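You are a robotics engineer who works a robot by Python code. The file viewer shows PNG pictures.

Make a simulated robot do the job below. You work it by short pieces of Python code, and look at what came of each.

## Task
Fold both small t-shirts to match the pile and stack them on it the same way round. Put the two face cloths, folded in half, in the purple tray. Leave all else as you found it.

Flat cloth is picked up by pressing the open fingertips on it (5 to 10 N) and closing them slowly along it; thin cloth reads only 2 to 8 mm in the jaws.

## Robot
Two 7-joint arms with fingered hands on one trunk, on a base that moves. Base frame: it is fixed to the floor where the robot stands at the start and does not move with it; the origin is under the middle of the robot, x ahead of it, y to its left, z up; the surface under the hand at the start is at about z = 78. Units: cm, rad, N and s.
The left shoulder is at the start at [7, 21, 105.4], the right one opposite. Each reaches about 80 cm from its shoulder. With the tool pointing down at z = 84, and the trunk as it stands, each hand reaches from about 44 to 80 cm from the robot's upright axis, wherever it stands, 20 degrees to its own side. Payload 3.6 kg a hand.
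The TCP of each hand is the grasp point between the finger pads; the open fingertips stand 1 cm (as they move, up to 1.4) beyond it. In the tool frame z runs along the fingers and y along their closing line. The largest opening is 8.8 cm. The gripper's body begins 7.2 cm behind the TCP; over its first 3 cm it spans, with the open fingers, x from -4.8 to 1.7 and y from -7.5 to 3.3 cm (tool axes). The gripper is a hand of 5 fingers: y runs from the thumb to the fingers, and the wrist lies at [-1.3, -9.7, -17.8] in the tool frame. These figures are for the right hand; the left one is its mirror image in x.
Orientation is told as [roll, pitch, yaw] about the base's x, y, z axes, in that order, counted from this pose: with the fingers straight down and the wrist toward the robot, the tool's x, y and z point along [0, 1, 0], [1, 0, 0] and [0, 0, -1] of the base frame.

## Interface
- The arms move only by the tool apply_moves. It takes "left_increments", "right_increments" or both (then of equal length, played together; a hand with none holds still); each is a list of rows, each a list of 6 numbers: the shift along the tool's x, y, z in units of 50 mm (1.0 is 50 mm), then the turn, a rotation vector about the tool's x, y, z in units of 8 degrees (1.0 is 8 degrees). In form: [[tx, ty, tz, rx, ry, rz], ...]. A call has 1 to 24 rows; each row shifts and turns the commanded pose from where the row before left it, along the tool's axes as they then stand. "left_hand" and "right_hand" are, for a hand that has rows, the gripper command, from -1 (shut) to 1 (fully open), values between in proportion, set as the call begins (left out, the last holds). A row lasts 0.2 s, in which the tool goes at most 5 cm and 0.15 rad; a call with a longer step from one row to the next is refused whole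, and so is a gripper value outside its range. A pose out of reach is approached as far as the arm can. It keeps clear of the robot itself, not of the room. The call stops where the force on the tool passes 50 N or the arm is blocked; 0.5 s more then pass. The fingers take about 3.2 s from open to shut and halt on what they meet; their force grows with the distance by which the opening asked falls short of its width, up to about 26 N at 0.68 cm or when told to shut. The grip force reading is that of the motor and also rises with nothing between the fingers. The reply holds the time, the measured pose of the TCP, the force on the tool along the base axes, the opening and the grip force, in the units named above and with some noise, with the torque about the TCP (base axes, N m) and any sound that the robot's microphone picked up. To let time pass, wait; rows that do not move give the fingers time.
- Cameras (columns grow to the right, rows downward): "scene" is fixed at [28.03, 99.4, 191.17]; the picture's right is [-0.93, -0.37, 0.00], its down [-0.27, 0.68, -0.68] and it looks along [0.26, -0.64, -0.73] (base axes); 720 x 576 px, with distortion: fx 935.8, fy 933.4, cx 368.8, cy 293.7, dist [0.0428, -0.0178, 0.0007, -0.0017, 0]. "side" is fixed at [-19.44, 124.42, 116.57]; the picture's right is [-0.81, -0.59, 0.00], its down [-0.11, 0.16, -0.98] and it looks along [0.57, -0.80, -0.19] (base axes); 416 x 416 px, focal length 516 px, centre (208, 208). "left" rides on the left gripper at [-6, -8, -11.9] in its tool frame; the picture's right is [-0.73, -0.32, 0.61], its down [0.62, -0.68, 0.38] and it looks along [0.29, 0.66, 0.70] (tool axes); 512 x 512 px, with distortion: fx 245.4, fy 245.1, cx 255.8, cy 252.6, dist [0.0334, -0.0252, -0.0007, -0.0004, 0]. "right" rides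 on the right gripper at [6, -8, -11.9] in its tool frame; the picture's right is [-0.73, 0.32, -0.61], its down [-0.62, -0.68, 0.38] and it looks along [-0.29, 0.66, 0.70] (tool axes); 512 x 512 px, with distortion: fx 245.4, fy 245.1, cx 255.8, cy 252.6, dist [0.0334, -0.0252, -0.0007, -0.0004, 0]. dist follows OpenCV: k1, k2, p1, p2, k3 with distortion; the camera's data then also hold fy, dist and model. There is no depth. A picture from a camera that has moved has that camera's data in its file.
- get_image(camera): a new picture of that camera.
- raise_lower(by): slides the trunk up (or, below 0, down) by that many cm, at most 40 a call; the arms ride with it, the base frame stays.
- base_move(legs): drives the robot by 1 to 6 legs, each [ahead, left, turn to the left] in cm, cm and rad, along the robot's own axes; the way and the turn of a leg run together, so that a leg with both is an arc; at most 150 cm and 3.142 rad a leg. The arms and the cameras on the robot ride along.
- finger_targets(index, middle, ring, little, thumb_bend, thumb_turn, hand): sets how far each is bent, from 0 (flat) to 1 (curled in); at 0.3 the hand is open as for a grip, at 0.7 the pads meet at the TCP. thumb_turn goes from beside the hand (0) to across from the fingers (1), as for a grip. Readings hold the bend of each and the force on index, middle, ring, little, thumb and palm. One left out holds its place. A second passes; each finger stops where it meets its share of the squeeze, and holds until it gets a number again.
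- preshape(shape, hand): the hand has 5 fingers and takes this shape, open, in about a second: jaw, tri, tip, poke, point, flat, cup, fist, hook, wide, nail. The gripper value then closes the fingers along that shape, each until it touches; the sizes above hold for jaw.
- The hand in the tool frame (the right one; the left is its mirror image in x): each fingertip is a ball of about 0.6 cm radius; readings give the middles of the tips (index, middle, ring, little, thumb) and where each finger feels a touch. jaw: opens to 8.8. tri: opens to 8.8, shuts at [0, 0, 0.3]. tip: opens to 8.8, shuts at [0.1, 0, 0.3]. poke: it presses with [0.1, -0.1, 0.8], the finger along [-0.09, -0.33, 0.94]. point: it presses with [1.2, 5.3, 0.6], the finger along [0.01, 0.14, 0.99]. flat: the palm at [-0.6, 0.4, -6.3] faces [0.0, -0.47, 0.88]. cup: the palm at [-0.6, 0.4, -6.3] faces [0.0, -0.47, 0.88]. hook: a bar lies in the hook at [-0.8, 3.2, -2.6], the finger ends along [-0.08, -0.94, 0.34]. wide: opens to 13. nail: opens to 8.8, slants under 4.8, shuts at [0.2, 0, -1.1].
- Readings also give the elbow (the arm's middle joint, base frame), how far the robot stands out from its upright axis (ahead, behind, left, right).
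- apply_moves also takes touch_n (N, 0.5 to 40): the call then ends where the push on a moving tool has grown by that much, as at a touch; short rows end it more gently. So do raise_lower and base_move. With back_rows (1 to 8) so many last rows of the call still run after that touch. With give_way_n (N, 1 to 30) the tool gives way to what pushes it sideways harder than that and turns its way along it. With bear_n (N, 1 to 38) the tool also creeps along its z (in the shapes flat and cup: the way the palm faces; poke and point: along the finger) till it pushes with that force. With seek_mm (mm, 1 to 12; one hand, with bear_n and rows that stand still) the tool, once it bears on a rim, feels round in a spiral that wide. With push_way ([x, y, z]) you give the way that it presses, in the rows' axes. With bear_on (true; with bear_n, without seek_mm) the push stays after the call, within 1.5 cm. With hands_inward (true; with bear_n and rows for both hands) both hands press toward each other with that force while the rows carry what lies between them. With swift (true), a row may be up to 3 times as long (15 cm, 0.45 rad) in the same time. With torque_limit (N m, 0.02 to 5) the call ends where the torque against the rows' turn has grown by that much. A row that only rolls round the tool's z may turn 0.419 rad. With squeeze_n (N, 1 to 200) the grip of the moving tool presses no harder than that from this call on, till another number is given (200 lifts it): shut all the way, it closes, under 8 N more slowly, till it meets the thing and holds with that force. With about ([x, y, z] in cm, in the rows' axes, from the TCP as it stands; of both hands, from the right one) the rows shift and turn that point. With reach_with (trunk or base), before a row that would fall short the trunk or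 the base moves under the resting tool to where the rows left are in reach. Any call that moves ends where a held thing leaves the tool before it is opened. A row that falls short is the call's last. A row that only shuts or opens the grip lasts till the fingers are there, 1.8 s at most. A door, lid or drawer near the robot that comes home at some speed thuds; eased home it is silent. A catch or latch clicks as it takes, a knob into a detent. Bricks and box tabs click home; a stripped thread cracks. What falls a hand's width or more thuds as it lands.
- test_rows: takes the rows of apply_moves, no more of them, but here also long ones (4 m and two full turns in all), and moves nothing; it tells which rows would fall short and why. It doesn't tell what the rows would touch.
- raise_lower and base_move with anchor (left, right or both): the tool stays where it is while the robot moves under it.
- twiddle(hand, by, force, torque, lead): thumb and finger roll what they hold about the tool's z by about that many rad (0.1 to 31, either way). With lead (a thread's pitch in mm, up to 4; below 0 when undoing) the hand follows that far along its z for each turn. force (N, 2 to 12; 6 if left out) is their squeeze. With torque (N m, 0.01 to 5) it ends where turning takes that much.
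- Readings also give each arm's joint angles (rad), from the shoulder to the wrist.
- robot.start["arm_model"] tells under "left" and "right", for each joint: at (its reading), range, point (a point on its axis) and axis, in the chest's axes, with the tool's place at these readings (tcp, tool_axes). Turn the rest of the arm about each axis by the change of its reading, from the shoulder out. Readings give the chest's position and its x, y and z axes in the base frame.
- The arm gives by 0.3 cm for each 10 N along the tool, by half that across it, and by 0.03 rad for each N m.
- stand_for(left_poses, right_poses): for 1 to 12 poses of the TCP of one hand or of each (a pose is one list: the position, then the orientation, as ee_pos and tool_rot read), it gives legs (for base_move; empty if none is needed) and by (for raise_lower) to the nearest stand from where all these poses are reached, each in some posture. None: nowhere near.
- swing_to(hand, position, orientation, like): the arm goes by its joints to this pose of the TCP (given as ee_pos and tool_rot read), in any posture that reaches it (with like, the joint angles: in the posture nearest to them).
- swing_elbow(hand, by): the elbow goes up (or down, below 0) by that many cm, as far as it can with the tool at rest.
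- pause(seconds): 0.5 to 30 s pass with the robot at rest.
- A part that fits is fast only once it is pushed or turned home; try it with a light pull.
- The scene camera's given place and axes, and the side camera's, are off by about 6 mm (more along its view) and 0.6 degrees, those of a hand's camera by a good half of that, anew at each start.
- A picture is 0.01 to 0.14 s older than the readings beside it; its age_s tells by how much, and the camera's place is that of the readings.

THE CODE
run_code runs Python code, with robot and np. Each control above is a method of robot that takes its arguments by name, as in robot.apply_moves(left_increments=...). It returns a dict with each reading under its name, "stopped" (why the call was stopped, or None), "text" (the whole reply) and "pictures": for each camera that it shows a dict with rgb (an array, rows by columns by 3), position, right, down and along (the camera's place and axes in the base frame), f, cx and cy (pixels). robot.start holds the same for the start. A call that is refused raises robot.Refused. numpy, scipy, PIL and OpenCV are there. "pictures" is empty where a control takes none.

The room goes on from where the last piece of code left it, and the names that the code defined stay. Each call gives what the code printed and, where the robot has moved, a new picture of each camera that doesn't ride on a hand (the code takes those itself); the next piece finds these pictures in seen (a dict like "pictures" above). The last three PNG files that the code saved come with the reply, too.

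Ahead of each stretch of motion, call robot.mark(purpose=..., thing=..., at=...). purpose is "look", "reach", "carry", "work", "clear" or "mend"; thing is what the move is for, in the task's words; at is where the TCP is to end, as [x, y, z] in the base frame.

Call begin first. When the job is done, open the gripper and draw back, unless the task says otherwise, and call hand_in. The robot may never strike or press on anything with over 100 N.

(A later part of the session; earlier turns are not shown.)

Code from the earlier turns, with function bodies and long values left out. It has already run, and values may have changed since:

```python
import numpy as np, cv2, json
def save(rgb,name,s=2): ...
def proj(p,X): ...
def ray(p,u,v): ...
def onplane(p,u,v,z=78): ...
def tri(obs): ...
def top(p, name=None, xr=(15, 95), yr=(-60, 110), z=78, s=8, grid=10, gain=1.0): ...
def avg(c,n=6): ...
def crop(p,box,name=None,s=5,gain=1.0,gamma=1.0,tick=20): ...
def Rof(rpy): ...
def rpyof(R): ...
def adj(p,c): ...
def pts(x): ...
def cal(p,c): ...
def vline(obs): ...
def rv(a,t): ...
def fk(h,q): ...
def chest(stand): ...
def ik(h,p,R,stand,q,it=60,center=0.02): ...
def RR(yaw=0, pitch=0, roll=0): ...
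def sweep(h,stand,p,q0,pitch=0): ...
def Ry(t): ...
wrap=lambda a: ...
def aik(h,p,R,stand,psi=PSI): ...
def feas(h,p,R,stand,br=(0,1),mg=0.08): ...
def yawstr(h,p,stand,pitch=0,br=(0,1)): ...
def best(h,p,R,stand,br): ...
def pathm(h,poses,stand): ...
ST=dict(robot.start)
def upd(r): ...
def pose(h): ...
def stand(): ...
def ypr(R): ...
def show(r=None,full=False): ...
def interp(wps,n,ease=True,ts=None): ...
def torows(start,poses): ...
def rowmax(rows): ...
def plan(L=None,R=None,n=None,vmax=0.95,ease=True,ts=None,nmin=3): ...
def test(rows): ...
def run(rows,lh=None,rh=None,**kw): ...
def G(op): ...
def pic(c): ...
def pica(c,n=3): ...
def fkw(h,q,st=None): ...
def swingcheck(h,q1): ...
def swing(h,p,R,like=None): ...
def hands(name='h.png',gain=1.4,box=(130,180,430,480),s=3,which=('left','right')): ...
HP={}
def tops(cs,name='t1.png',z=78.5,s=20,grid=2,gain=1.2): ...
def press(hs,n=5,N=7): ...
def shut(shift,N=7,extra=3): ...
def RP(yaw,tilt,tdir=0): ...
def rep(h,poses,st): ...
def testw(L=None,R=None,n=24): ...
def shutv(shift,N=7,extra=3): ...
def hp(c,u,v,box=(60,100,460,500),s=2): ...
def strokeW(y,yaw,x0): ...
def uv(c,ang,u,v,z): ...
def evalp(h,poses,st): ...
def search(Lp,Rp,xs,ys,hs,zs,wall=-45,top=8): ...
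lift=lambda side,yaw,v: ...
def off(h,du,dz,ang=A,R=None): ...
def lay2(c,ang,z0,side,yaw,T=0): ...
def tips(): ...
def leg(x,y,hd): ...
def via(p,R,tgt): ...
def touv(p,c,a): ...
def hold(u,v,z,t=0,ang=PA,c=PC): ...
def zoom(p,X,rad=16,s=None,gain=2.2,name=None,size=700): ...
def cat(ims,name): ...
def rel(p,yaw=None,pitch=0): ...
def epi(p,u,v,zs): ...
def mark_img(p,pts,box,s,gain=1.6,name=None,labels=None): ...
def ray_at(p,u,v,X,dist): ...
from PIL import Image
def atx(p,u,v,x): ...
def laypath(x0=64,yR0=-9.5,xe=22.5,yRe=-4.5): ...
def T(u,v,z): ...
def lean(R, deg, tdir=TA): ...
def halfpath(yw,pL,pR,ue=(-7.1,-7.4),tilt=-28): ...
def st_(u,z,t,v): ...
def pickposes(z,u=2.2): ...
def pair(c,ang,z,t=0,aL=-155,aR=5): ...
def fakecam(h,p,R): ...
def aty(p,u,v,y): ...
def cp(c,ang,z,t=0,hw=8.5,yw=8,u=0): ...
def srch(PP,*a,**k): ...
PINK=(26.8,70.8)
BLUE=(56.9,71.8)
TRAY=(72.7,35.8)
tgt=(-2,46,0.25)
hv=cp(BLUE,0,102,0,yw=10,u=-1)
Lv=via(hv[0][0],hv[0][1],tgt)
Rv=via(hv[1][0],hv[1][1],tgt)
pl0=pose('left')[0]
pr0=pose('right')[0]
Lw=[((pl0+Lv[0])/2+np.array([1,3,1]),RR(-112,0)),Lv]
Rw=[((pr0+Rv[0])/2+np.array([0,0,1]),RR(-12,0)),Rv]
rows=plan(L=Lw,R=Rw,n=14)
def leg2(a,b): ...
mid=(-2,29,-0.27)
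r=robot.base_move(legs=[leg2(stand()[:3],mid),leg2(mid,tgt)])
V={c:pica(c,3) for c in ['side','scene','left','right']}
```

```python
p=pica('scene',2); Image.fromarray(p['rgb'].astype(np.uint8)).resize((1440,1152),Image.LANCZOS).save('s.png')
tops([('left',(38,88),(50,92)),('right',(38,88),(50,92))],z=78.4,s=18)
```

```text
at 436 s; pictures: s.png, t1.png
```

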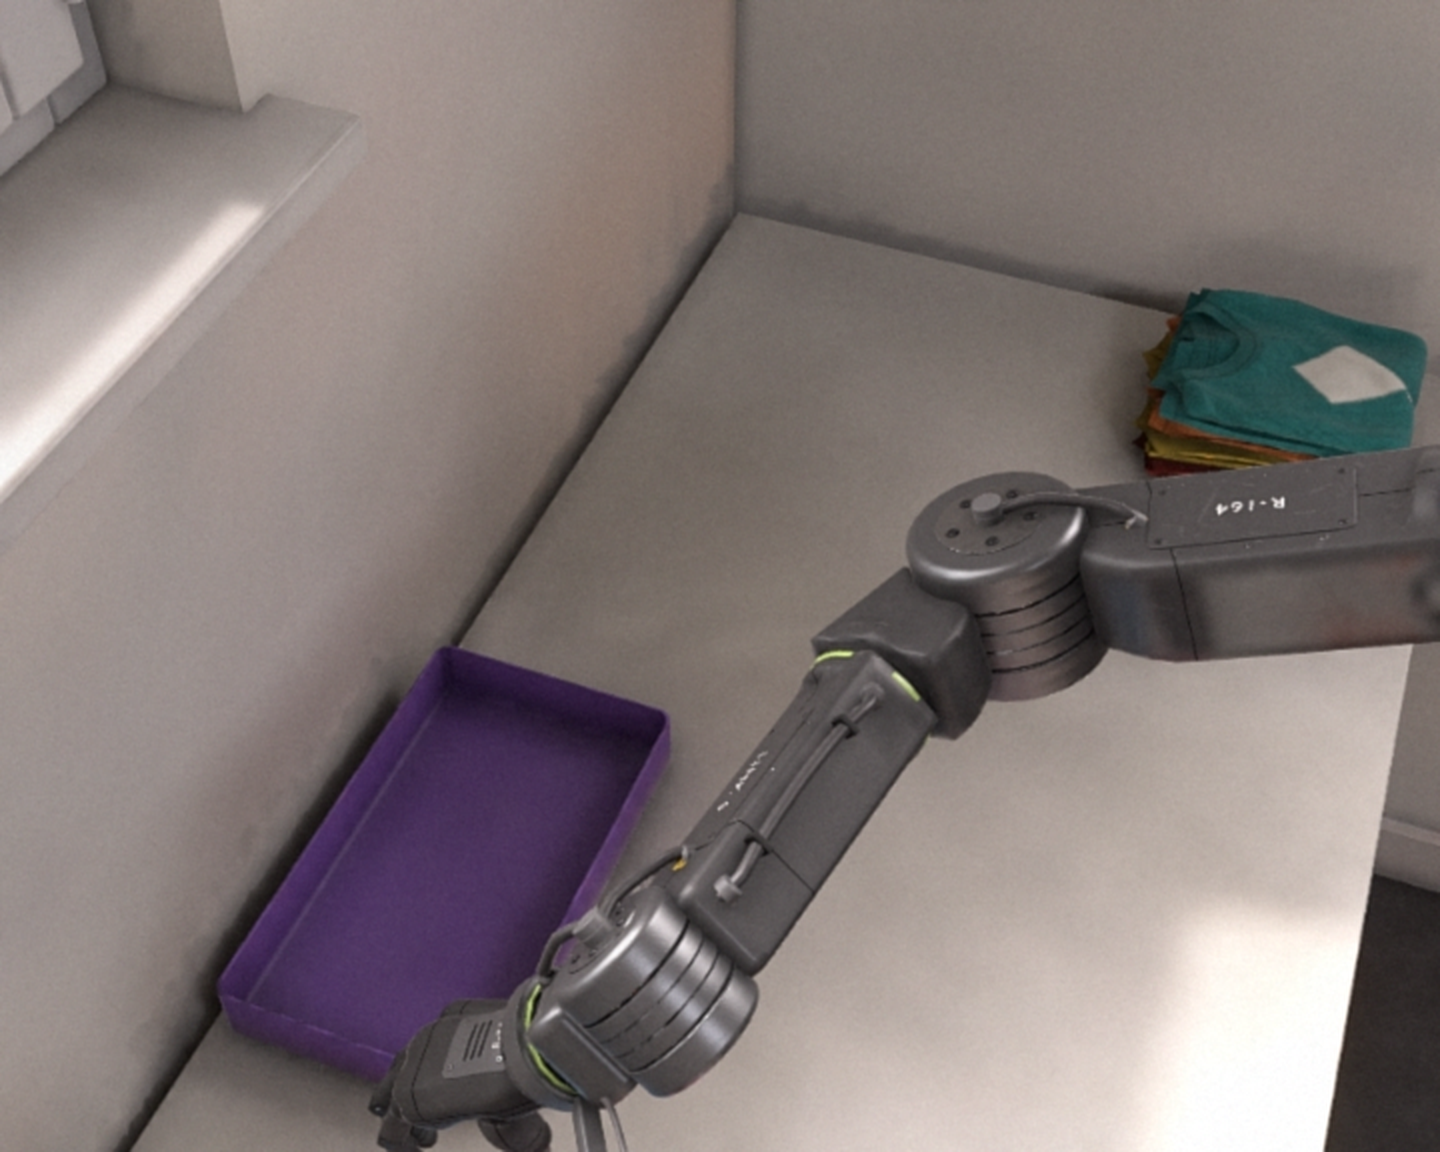

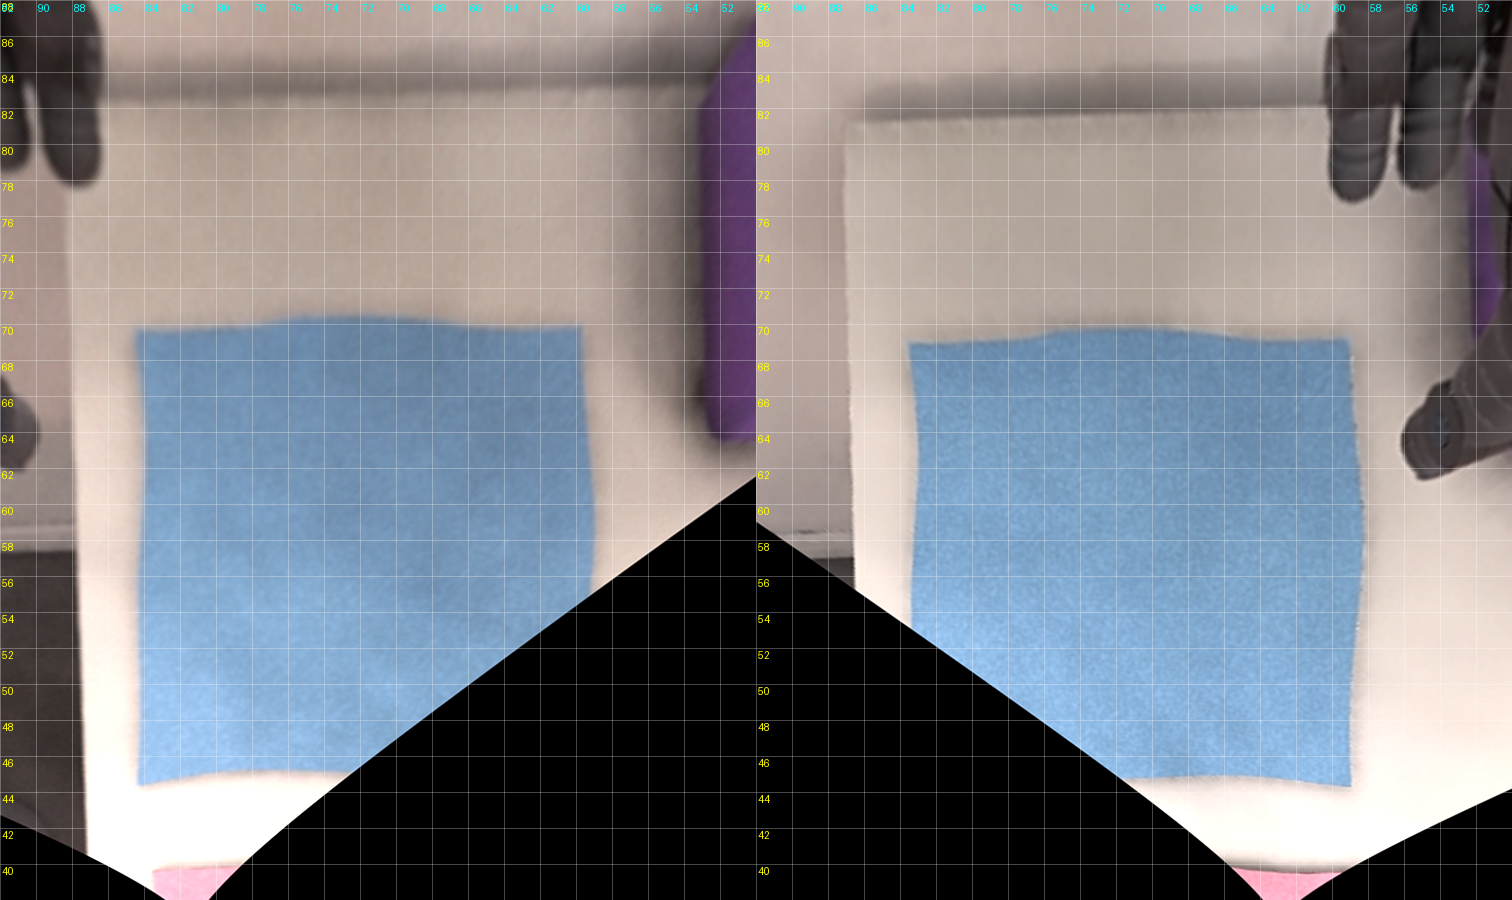

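```python
BL=(57.15,71.6)
robot.mark(purpose='reach',thing='blue face cloth',at=[57.15,80.1,79.3])
r=upd(robot.raise_lower(by=-16)); show(r)
PP=cp(BL,0,79.45,yw=8)
rows=plan(L=[PP[0]],R=[PP[1]],n=6); t=test(rows)
tops([('left',(38,78),(54,90)),('right',(38,78),(54,90))],z=78.4,s=20)
```

```text
l [54.7 80.8 86. ] [-9.3  0.1 -0. ] F [0.0, 0.3, 0.1] op 4.25 gf 0.0 ff [0.1, 0.0, 0.0, 0.0, 0.1, 0.1] q [1.24, 0.7, -1.42, 1.34, 1.16, -0.82, 0.3] el [17.2, 91.5, 108.1]
r [54.9 63.9 86.1] [10.6 -0.2 -0.2] F [-0.9, 0.7, -0.2] op 4.25 gf 0.1 ff [0.0, 0.0, 0.0, 0.0, 0.0, 0.1] q [1.2, 0.19, -1.41, 1.35, 0.58, -1.36, 1.28] el [37.8, 32.5, 105.2]
t 438.5 stand [ -2.57   46.47    0.267 115.96 ]
6 rows: every row is in reach
left fingertips at the last pose, as now bent (base frame): [[59.8, 79.3, 79.1], [60.1, 80.8, 79.1], [60.3, 82.1, 79.4], [60.7, 83.3, 80.4], [54.3, 80.6, 79.1]]
right fingertips at the last pose, as now bent (base frame): [[59.8, 64.0, 79.0], [60.0, 62.7, 79.0], [60.2, 61.3, 79.4], [60.6, 60.0, 80.4], [54.2, 62.7, 79.1]]
at 438 s; pictures: scene, side, t1.png
```

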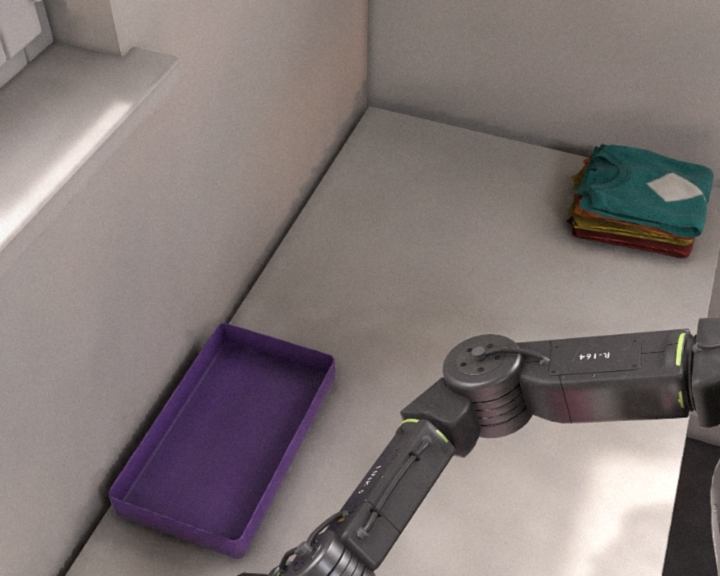

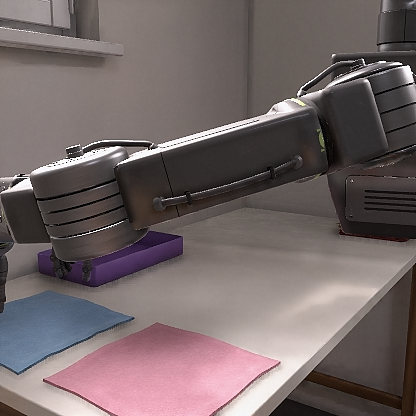

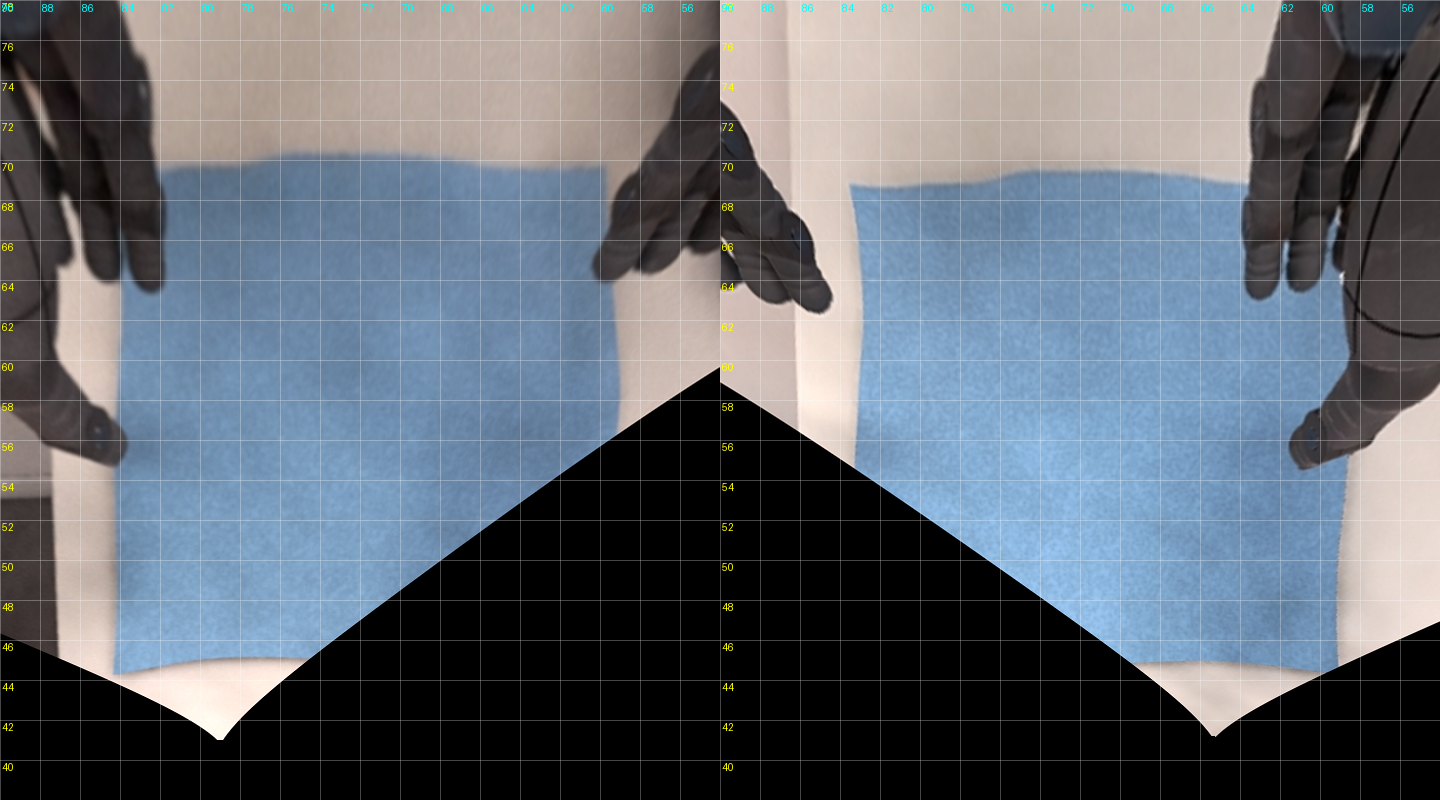

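```python
PP=cp((57.15,71.45),0,79.45,yw=8)
rows=plan(L=[PP[0]],R=[PP[1]],n=6)
r=run(rows); 
r=press(['left','right'],n=5,N=7); show(r); tips()
hands()
```

```text
l [57.2 80.  79.2] [-8.   0.6 -0.1] F [-1.3, 0.7, 7.1] op 4.32 gf 0.0 ff [0.1, 0.1, 0.0, 0.0, 0.1, 0.0] q [1.14, 0.53, -1.42, 1.06, 1.15, -0.69, 0.21] el [19.7, 87.6, 104.7]
r [57.  62.9 79.2] [ 8.2  0.1 -0.2] F [0.1, 0.8, 5.4] op 4.39 gf 0.1 ff [0.1, 0.1, 0.0, 0.0, 0.1, 0.0] q [1.14, 0.14, -1.51, 1.14, 0.55, -1.18, 1.32] el [36.8, 33.7, 103.2]
t 442.3 stand [ -2.77   46.39    0.267 115.82 ]
left [[59.8, 79.1, 78.7], [60.1, 80.5, 79.0], [60.3, 82.0, 79.2], [60.7, 83.3, 80.2], [54.3, 80.5, 79.0]]
right [[59.8, 63.8, 78.7], [59.9, 62.4, 78.8], [60.1, 61.1, 79.1], [60.5, 59.8, 80.2], [54.2, 62.5, 79.0]]
at 442 s; pictures: scene, side, h.png
```

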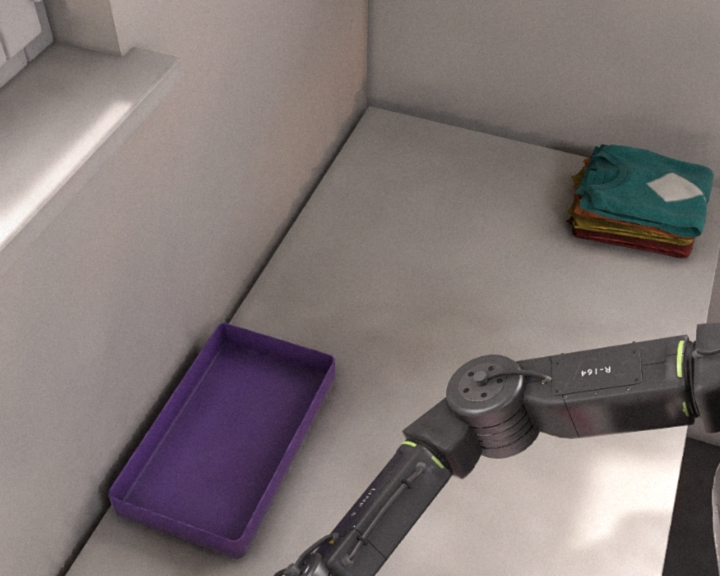

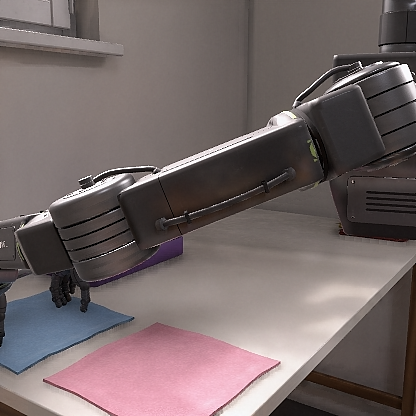

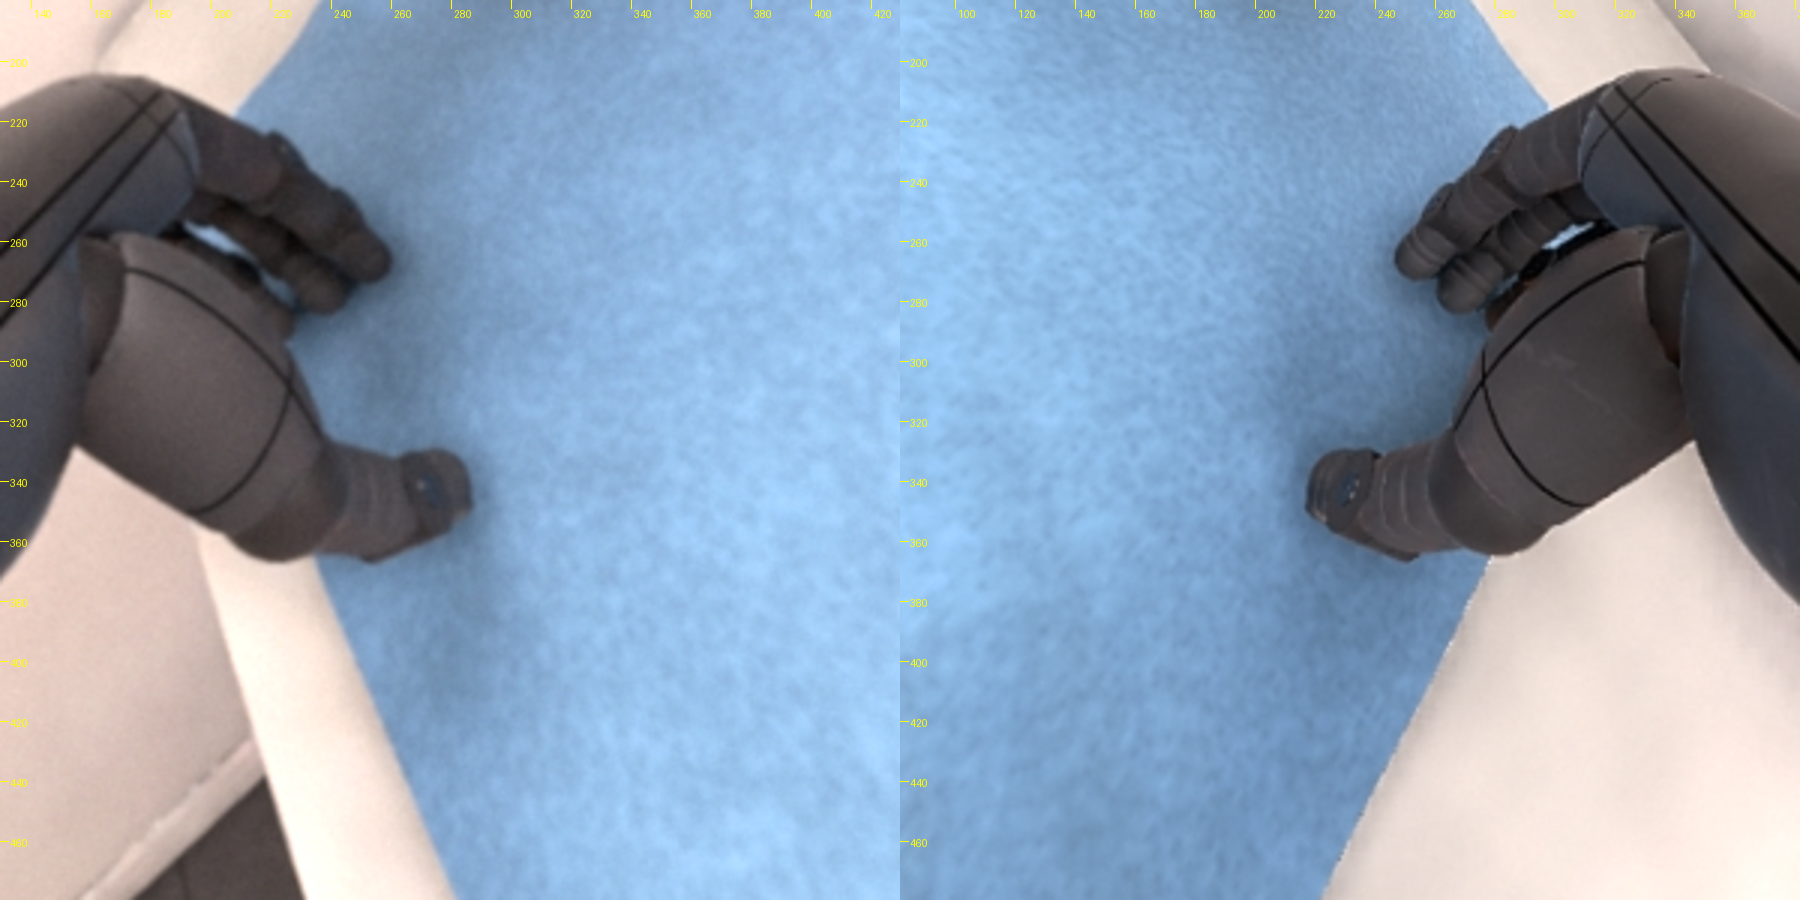

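```python
r=shutv({'left':(0,0),'right':(0,0)},7); show(r); tips()
hands()
tops([('left',(38,78),(54,90)),('right',(38,78),(54,90))],z=78.4,s=20)
```

```text
l [57.2 79.9 79.3] [-8.1  0.4 -0.1] F [-0.8, 0.4, 7.2] op 0.0 gf 26.2 ff [0.0, 0.0, 0.0, 0.0, 0.0, 0.0] q [1.15, 0.53, -1.42, 1.06, 1.15, -0.69, 0.21] el [19.8, 87.6, 104.7]
r [57.  63.  79.2] [ 8.3 -0.1 -0.2] F [-1.5, 1.0, 7.3] op 0.0 gf 26.2 ff [0.0, 0.1, 0.0, 0.0, 0.0, 0.0] q [1.14, 0.14, -1.51, 1.13, 0.55, -1.18, 1.32] el [36.8, 33.8, 103.3]
t 446.8 stand [ -2.8    46.38    0.267 115.82 ]
left [[57.6, 79.3, 78.9], [57.6, 80.6, 79.0], [57.4, 82.3, 79.3], [57.8, 83.5, 80.3], [56.2, 80.0, 78.9]]
right [[57.0, 63.5, 78.9], [57.5, 62.0, 78.9], [57.2, 60.8, 79.3], [57.6, 59.5, 80.2], [55.9, 62.8, 78.9]]
at 447 s; pictures: scene, side, h.png, t1.png
```

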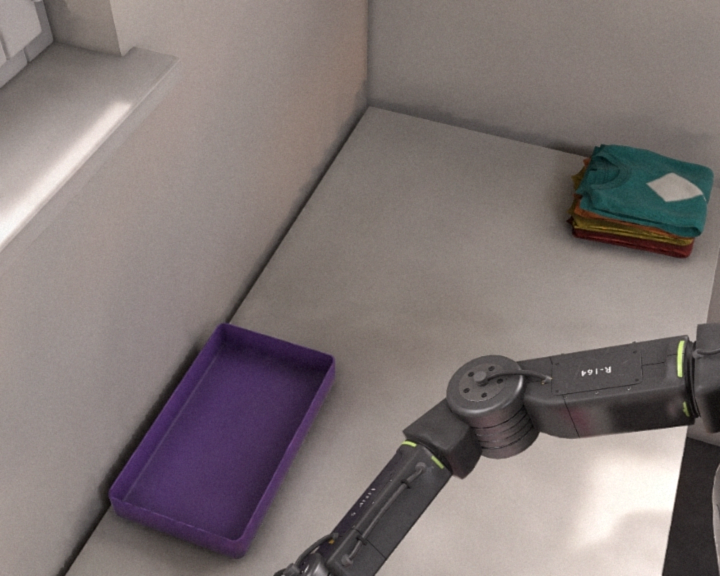

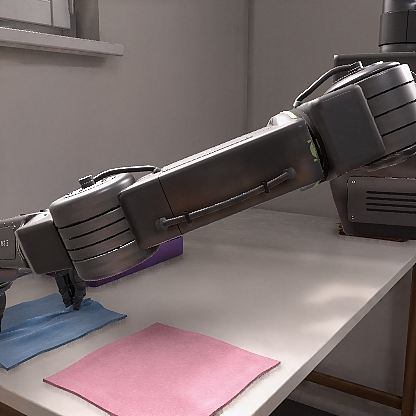

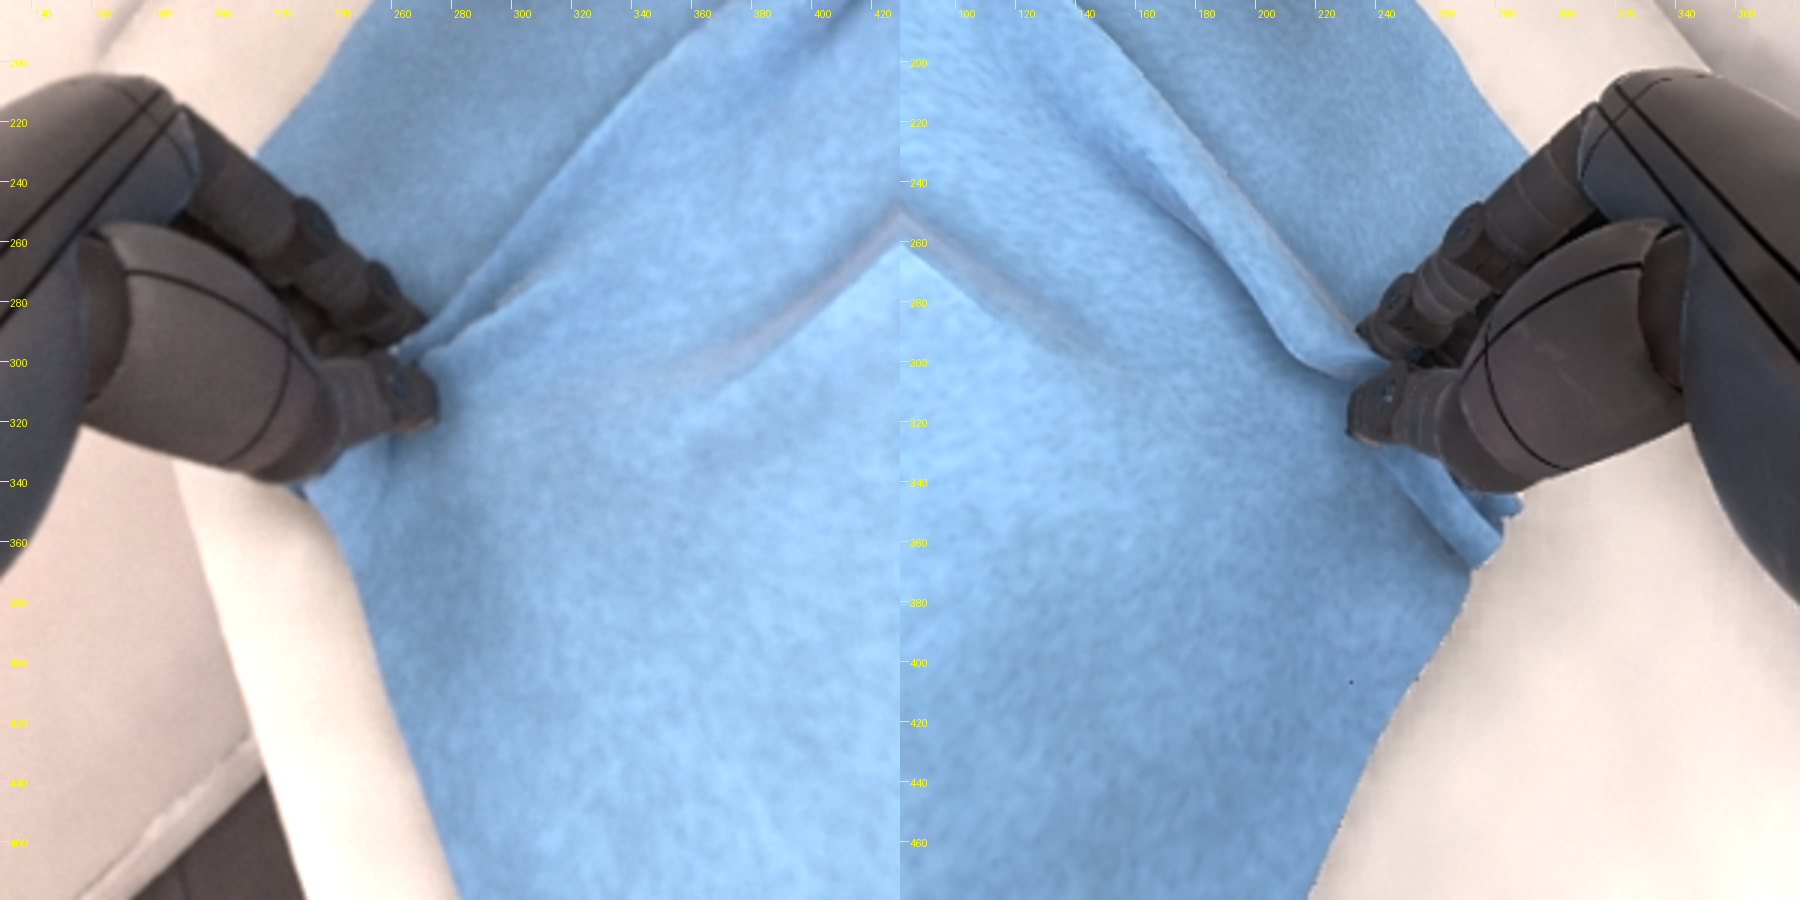

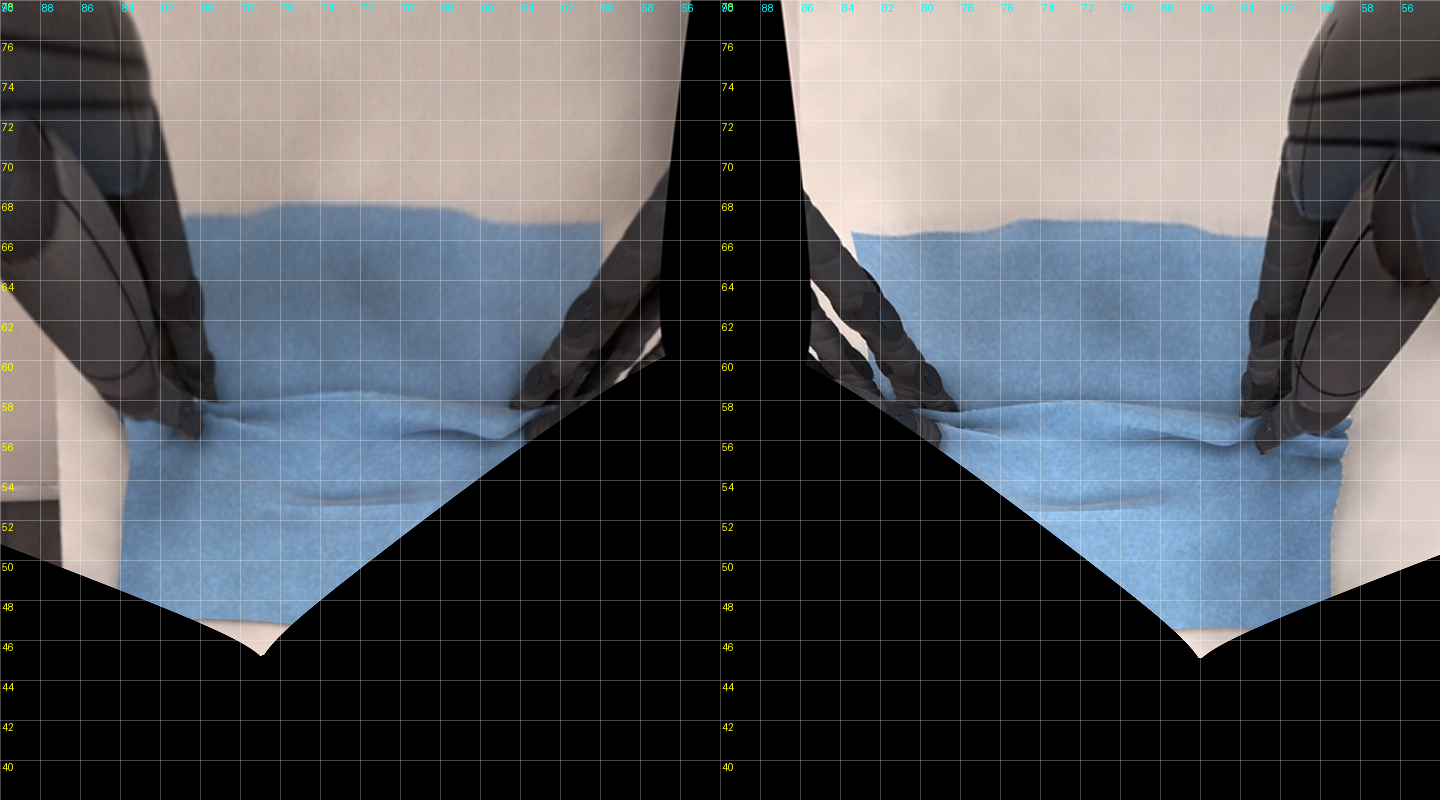

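```python
TA_=1.0
TS=(1.5,36.5,0.0,115.8)
def tp(x,z,t,yc=35.9,hw=8.5,yw=8): return cp((72.7,yc),TA_,z,t,hw=hw,yw=yw,u=x-72.7)
path=[tp(76,96,15),tp(78.8,89.5,15),tp(75,86.5,15),tp(71.5,83,13),tp(69.3,80.2,10)]
for st in [TS,(3,37,0.0,115.8),(2,33,0.08,115.8),(0,36,0,115.8),(2,40,-0.05,115.8)]:
    print(st); print(' L',rep('left',[q[0] for q in path],st)); print(' R',rep('right',[q[1] for q in path],st))
V=[via(*path[0][i],TS) for i in (0,1)]
print([np.round(v[0],1) for v in V])
up=cp((57.1,71.45),0,88,t=4)
testw(L=[up[0],V[0]],R=[up[1],V[1]])
print(ST.keys())
print({k:v for k,v in ST.items() if 'out' in k or 'stands' in k})
```

```text
(1.5, 36.5, 0.0, 115.8)
 L ['0.68 e[38, 63, 116]', '0.51 e[38, 58, 110]', '0.67 e[37, 63, 107]', '0.71 e[38, 64, 109]', '0.69 e[37, 65, 108]']
 R ['0.71 e[38, 9, 116]', '0.53 e[38, 14, 110]', '0.69 e[37, 9, 108]', '0.75 e[37, 7, 108]', '0.73 e[36, 7, 107]']
(3, 37, 0.0, 115.8)
 L ['0.65 e[40, 65, 117]', '0.59 e[40, 61, 110]', '0.70 e[39, 64, 110]', '0.68 e[39, 66, 110]', '0.67 e[39, 66, 108]']
 R ['0.69 e[39, 7, 116]', '0.64 e[40, 12, 110]', '0.76 e[39, 8, 110]', '0.71 e[38, 6, 108]', '0.69 e[38, 6, 109]']
(2, 33, 0.08, 115.8)
 L ['0.65 e[37, 62, 113]', '0.42 e[37, 55, 110]', '0.62 e[36, 61, 107]', '0.70 e[35, 63, 106]', '0.71 e[35, 63, 106]']
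 R ['0.65 e[41, 6, 117]', '0.65 e[41, 10, 110]', '0.73 e[40, 7, 111]', '0.69 e[40, 5, 110]', '0.68 e[39, 5, 108]']
(0, 36, 0, 115.8)
 L ['0.65 e[37, 62, 114]', 'far', '0.62 e[36, 61, 108]', '0.70 e[36, 63, 107]', '0.71 e[35, 64, 107]']
 R ['0.65 e[37, 10, 113]', 'far', '0.62 e[36, 11, 108]', '0.70 e[35, 9, 106]', '0.72 e[35, 8, 106]']
(2, 40, -0.05, 115.8)
 L ['0.65 e[40, 65, 117]', '0.56 e[40, 61, 110]', '0.68 e[40, 65, 110]', '0.66 e[39, 66, 109]', '0.65 e[39, 67, 108]']
 R ['0.72 e[37, 10, 114]', '0.52 e[38, 16, 110]', '0.70 e[37, 11, 108]', '0.77 e[36, 9, 108]', '0.78 e[35, 8, 107]']
[array([67.3, 73.7, 96. ]), array([72. , 57.4, 96. ])]
every row is in reach
dict_keys(['stopped', 'text', 'clock', 'left_ee_pos', 'left_tool_rot', 'left_ft_force', 'left_ft_torque', 'left_opening', 'left_grip_force', 'left_shape', 'left_bend', 'left_finger forces', 'left_fingertips', 'left_joint angles', 'left_elbow', 'right_ee_pos', 'right_tool_rot', 'right_ft_force', 'right_ft_torque', 'right_opening', 'right_grip_force', 'right_shape', 'right_bend', 'right_finger forces', 'right_fingertips', 'right_joint angles', 'right_elbow', 'trunk travel left (down, up)', 'robot x, y, heading', 'stands out', 'chest position', 'chest axes', 'pictures', 'arm_model', "left joints allow a turn about the tool's z of", "right joints allow a turn about the tool's z of", 'left_mean force', 'right_mean force', 'left_touch'])
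{'stands out': [71.0, 27.0, 41.0, 29.0], "left joints allow a turn about the tool's z of": [0.698, -1.571], "right joints allow a turn about the tool's z of": [0.873, -1.571]}
at 447 s; pictures: scene, side
```

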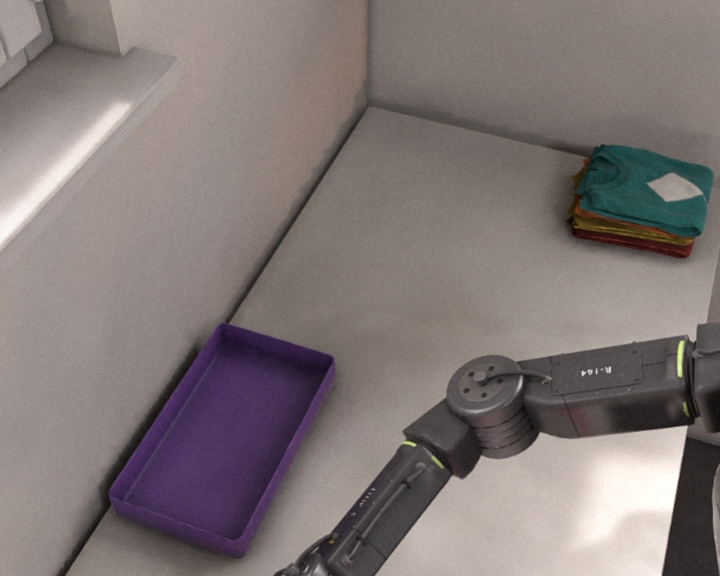

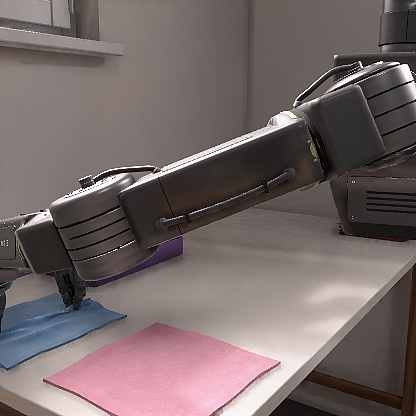

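```python
TS=(2.0,36.5,0.0,115.8)
robot.mark(purpose='carry',thing='blue face cloth',at=[76,44.4,96])
V=[via(*tp(75,96,15)[i],TS) for i in (0,1)]
up1=cp((57.1,71.45),0,85,t=1); up2=cp((57.6,71.3),0,91.5,t=6)
rows=plan(L=[up1[0],up2[0],V[0]],R=[up1[1],up2[1],V[1]],n=16,ts=[0,0.3,0.58,1])
t=test(rows)
if 'short' not in t:
    r=run(rows); show(r)
    hands(box=(60,100,500,512),s=2)
```

```text
16 rows: every row is in reach
left fingertips at the last pose, as now bent (base frame): [[66.6, 72.8, 95.2], [66.2, 74.1, 95.2], [65.4, 75.7, 95.6], [65.2, 76.8, 96.7], [65.0, 73.1, 95.0]]
right fingertips at the last pose, as now bent (base frame): [[70.6, 57.3, 95.3], [71.4, 55.9, 95.4], [71.5, 54.7, 95.7], [71.9, 53.5, 96.7], [69.7, 56.3, 95.0]]
l [66.  73.1 95.6] [ 7.9 14.5  2.3] F [0.8, -1.2, -1.2] op 0.0 gf 26.0 ff [0.0, 0.0, 0.0, 0.0, 0.1, 0.1] q [1.35, 0.33, -1.35, 1.12, 0.67, -0.94, 0.83] el [24.8, 83.1, 110.1]
r [70.7 56.7 95.7] [24.1 14.9 -2. ] F [-0.8, 2.1, -0.9] op 0.0 gf 26.4 ff [0.1, 0.0, 0.0, 0.1, 0.1, 0.0] q [1.51, 0.37, -1.64, 1.12, 0.85, -0.79, 0.92] el [40.0, 27.3, 113.9]
t 450.6 stand [ -2.48   46.39    0.267 115.91 ]
at 453 s; pictures: scene, side, h.png
```

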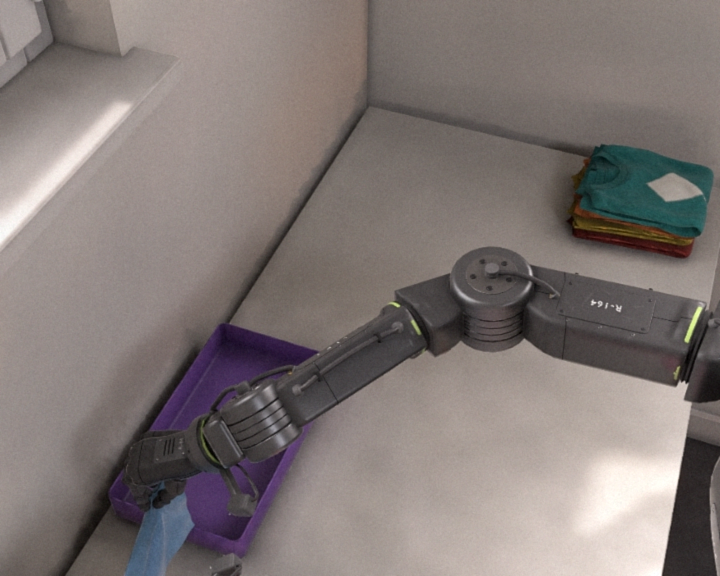

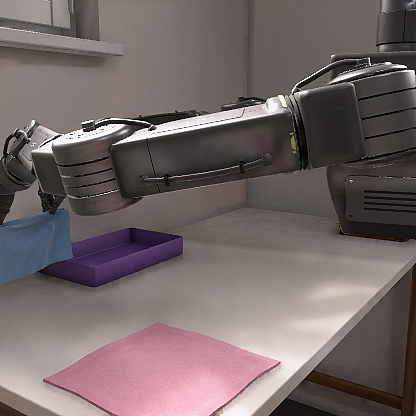

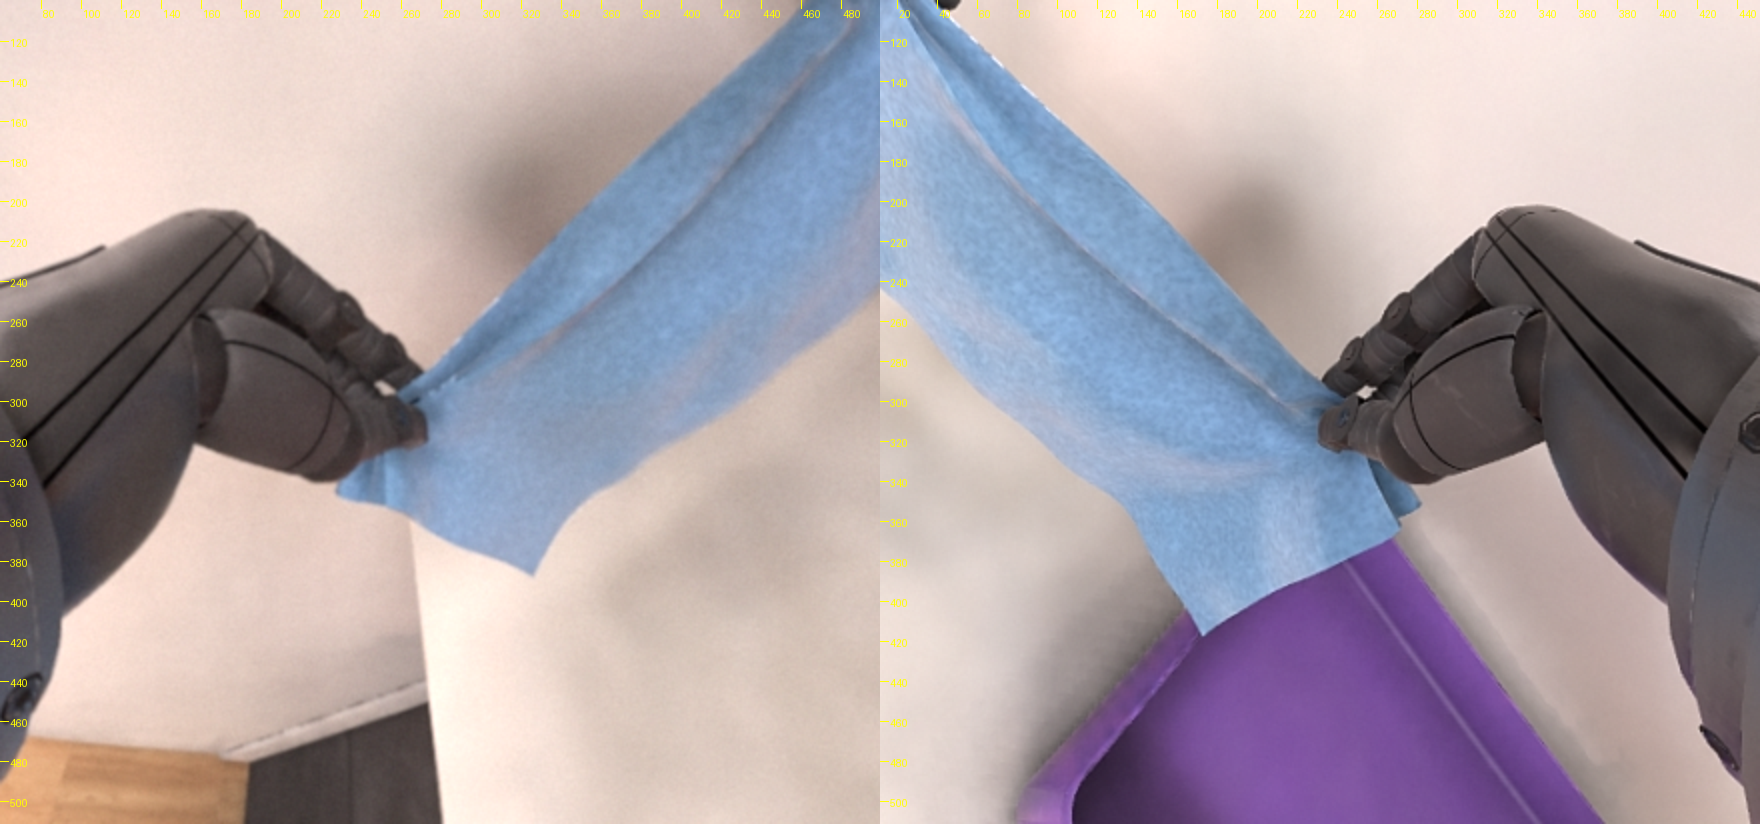

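```python
ps=pica('side',3); crop(ps,(0,170,200,310),'c1.png',s=7,gain=1.5)
pc=pica('scene',3); crop(pc,(80,440,280,576),'c2.png',s=7,gain=1.5)
print(tri([(HP['right'],12+ (1203-880)/2,100+635/2),(ps,73,255)]))
```

```text
(array([68.68542136, 52.47160711, 84.90647726]), [0.09830939951971396, 0.09830939951969789])
at 453 s; pictures: c1.png, c2.png
```

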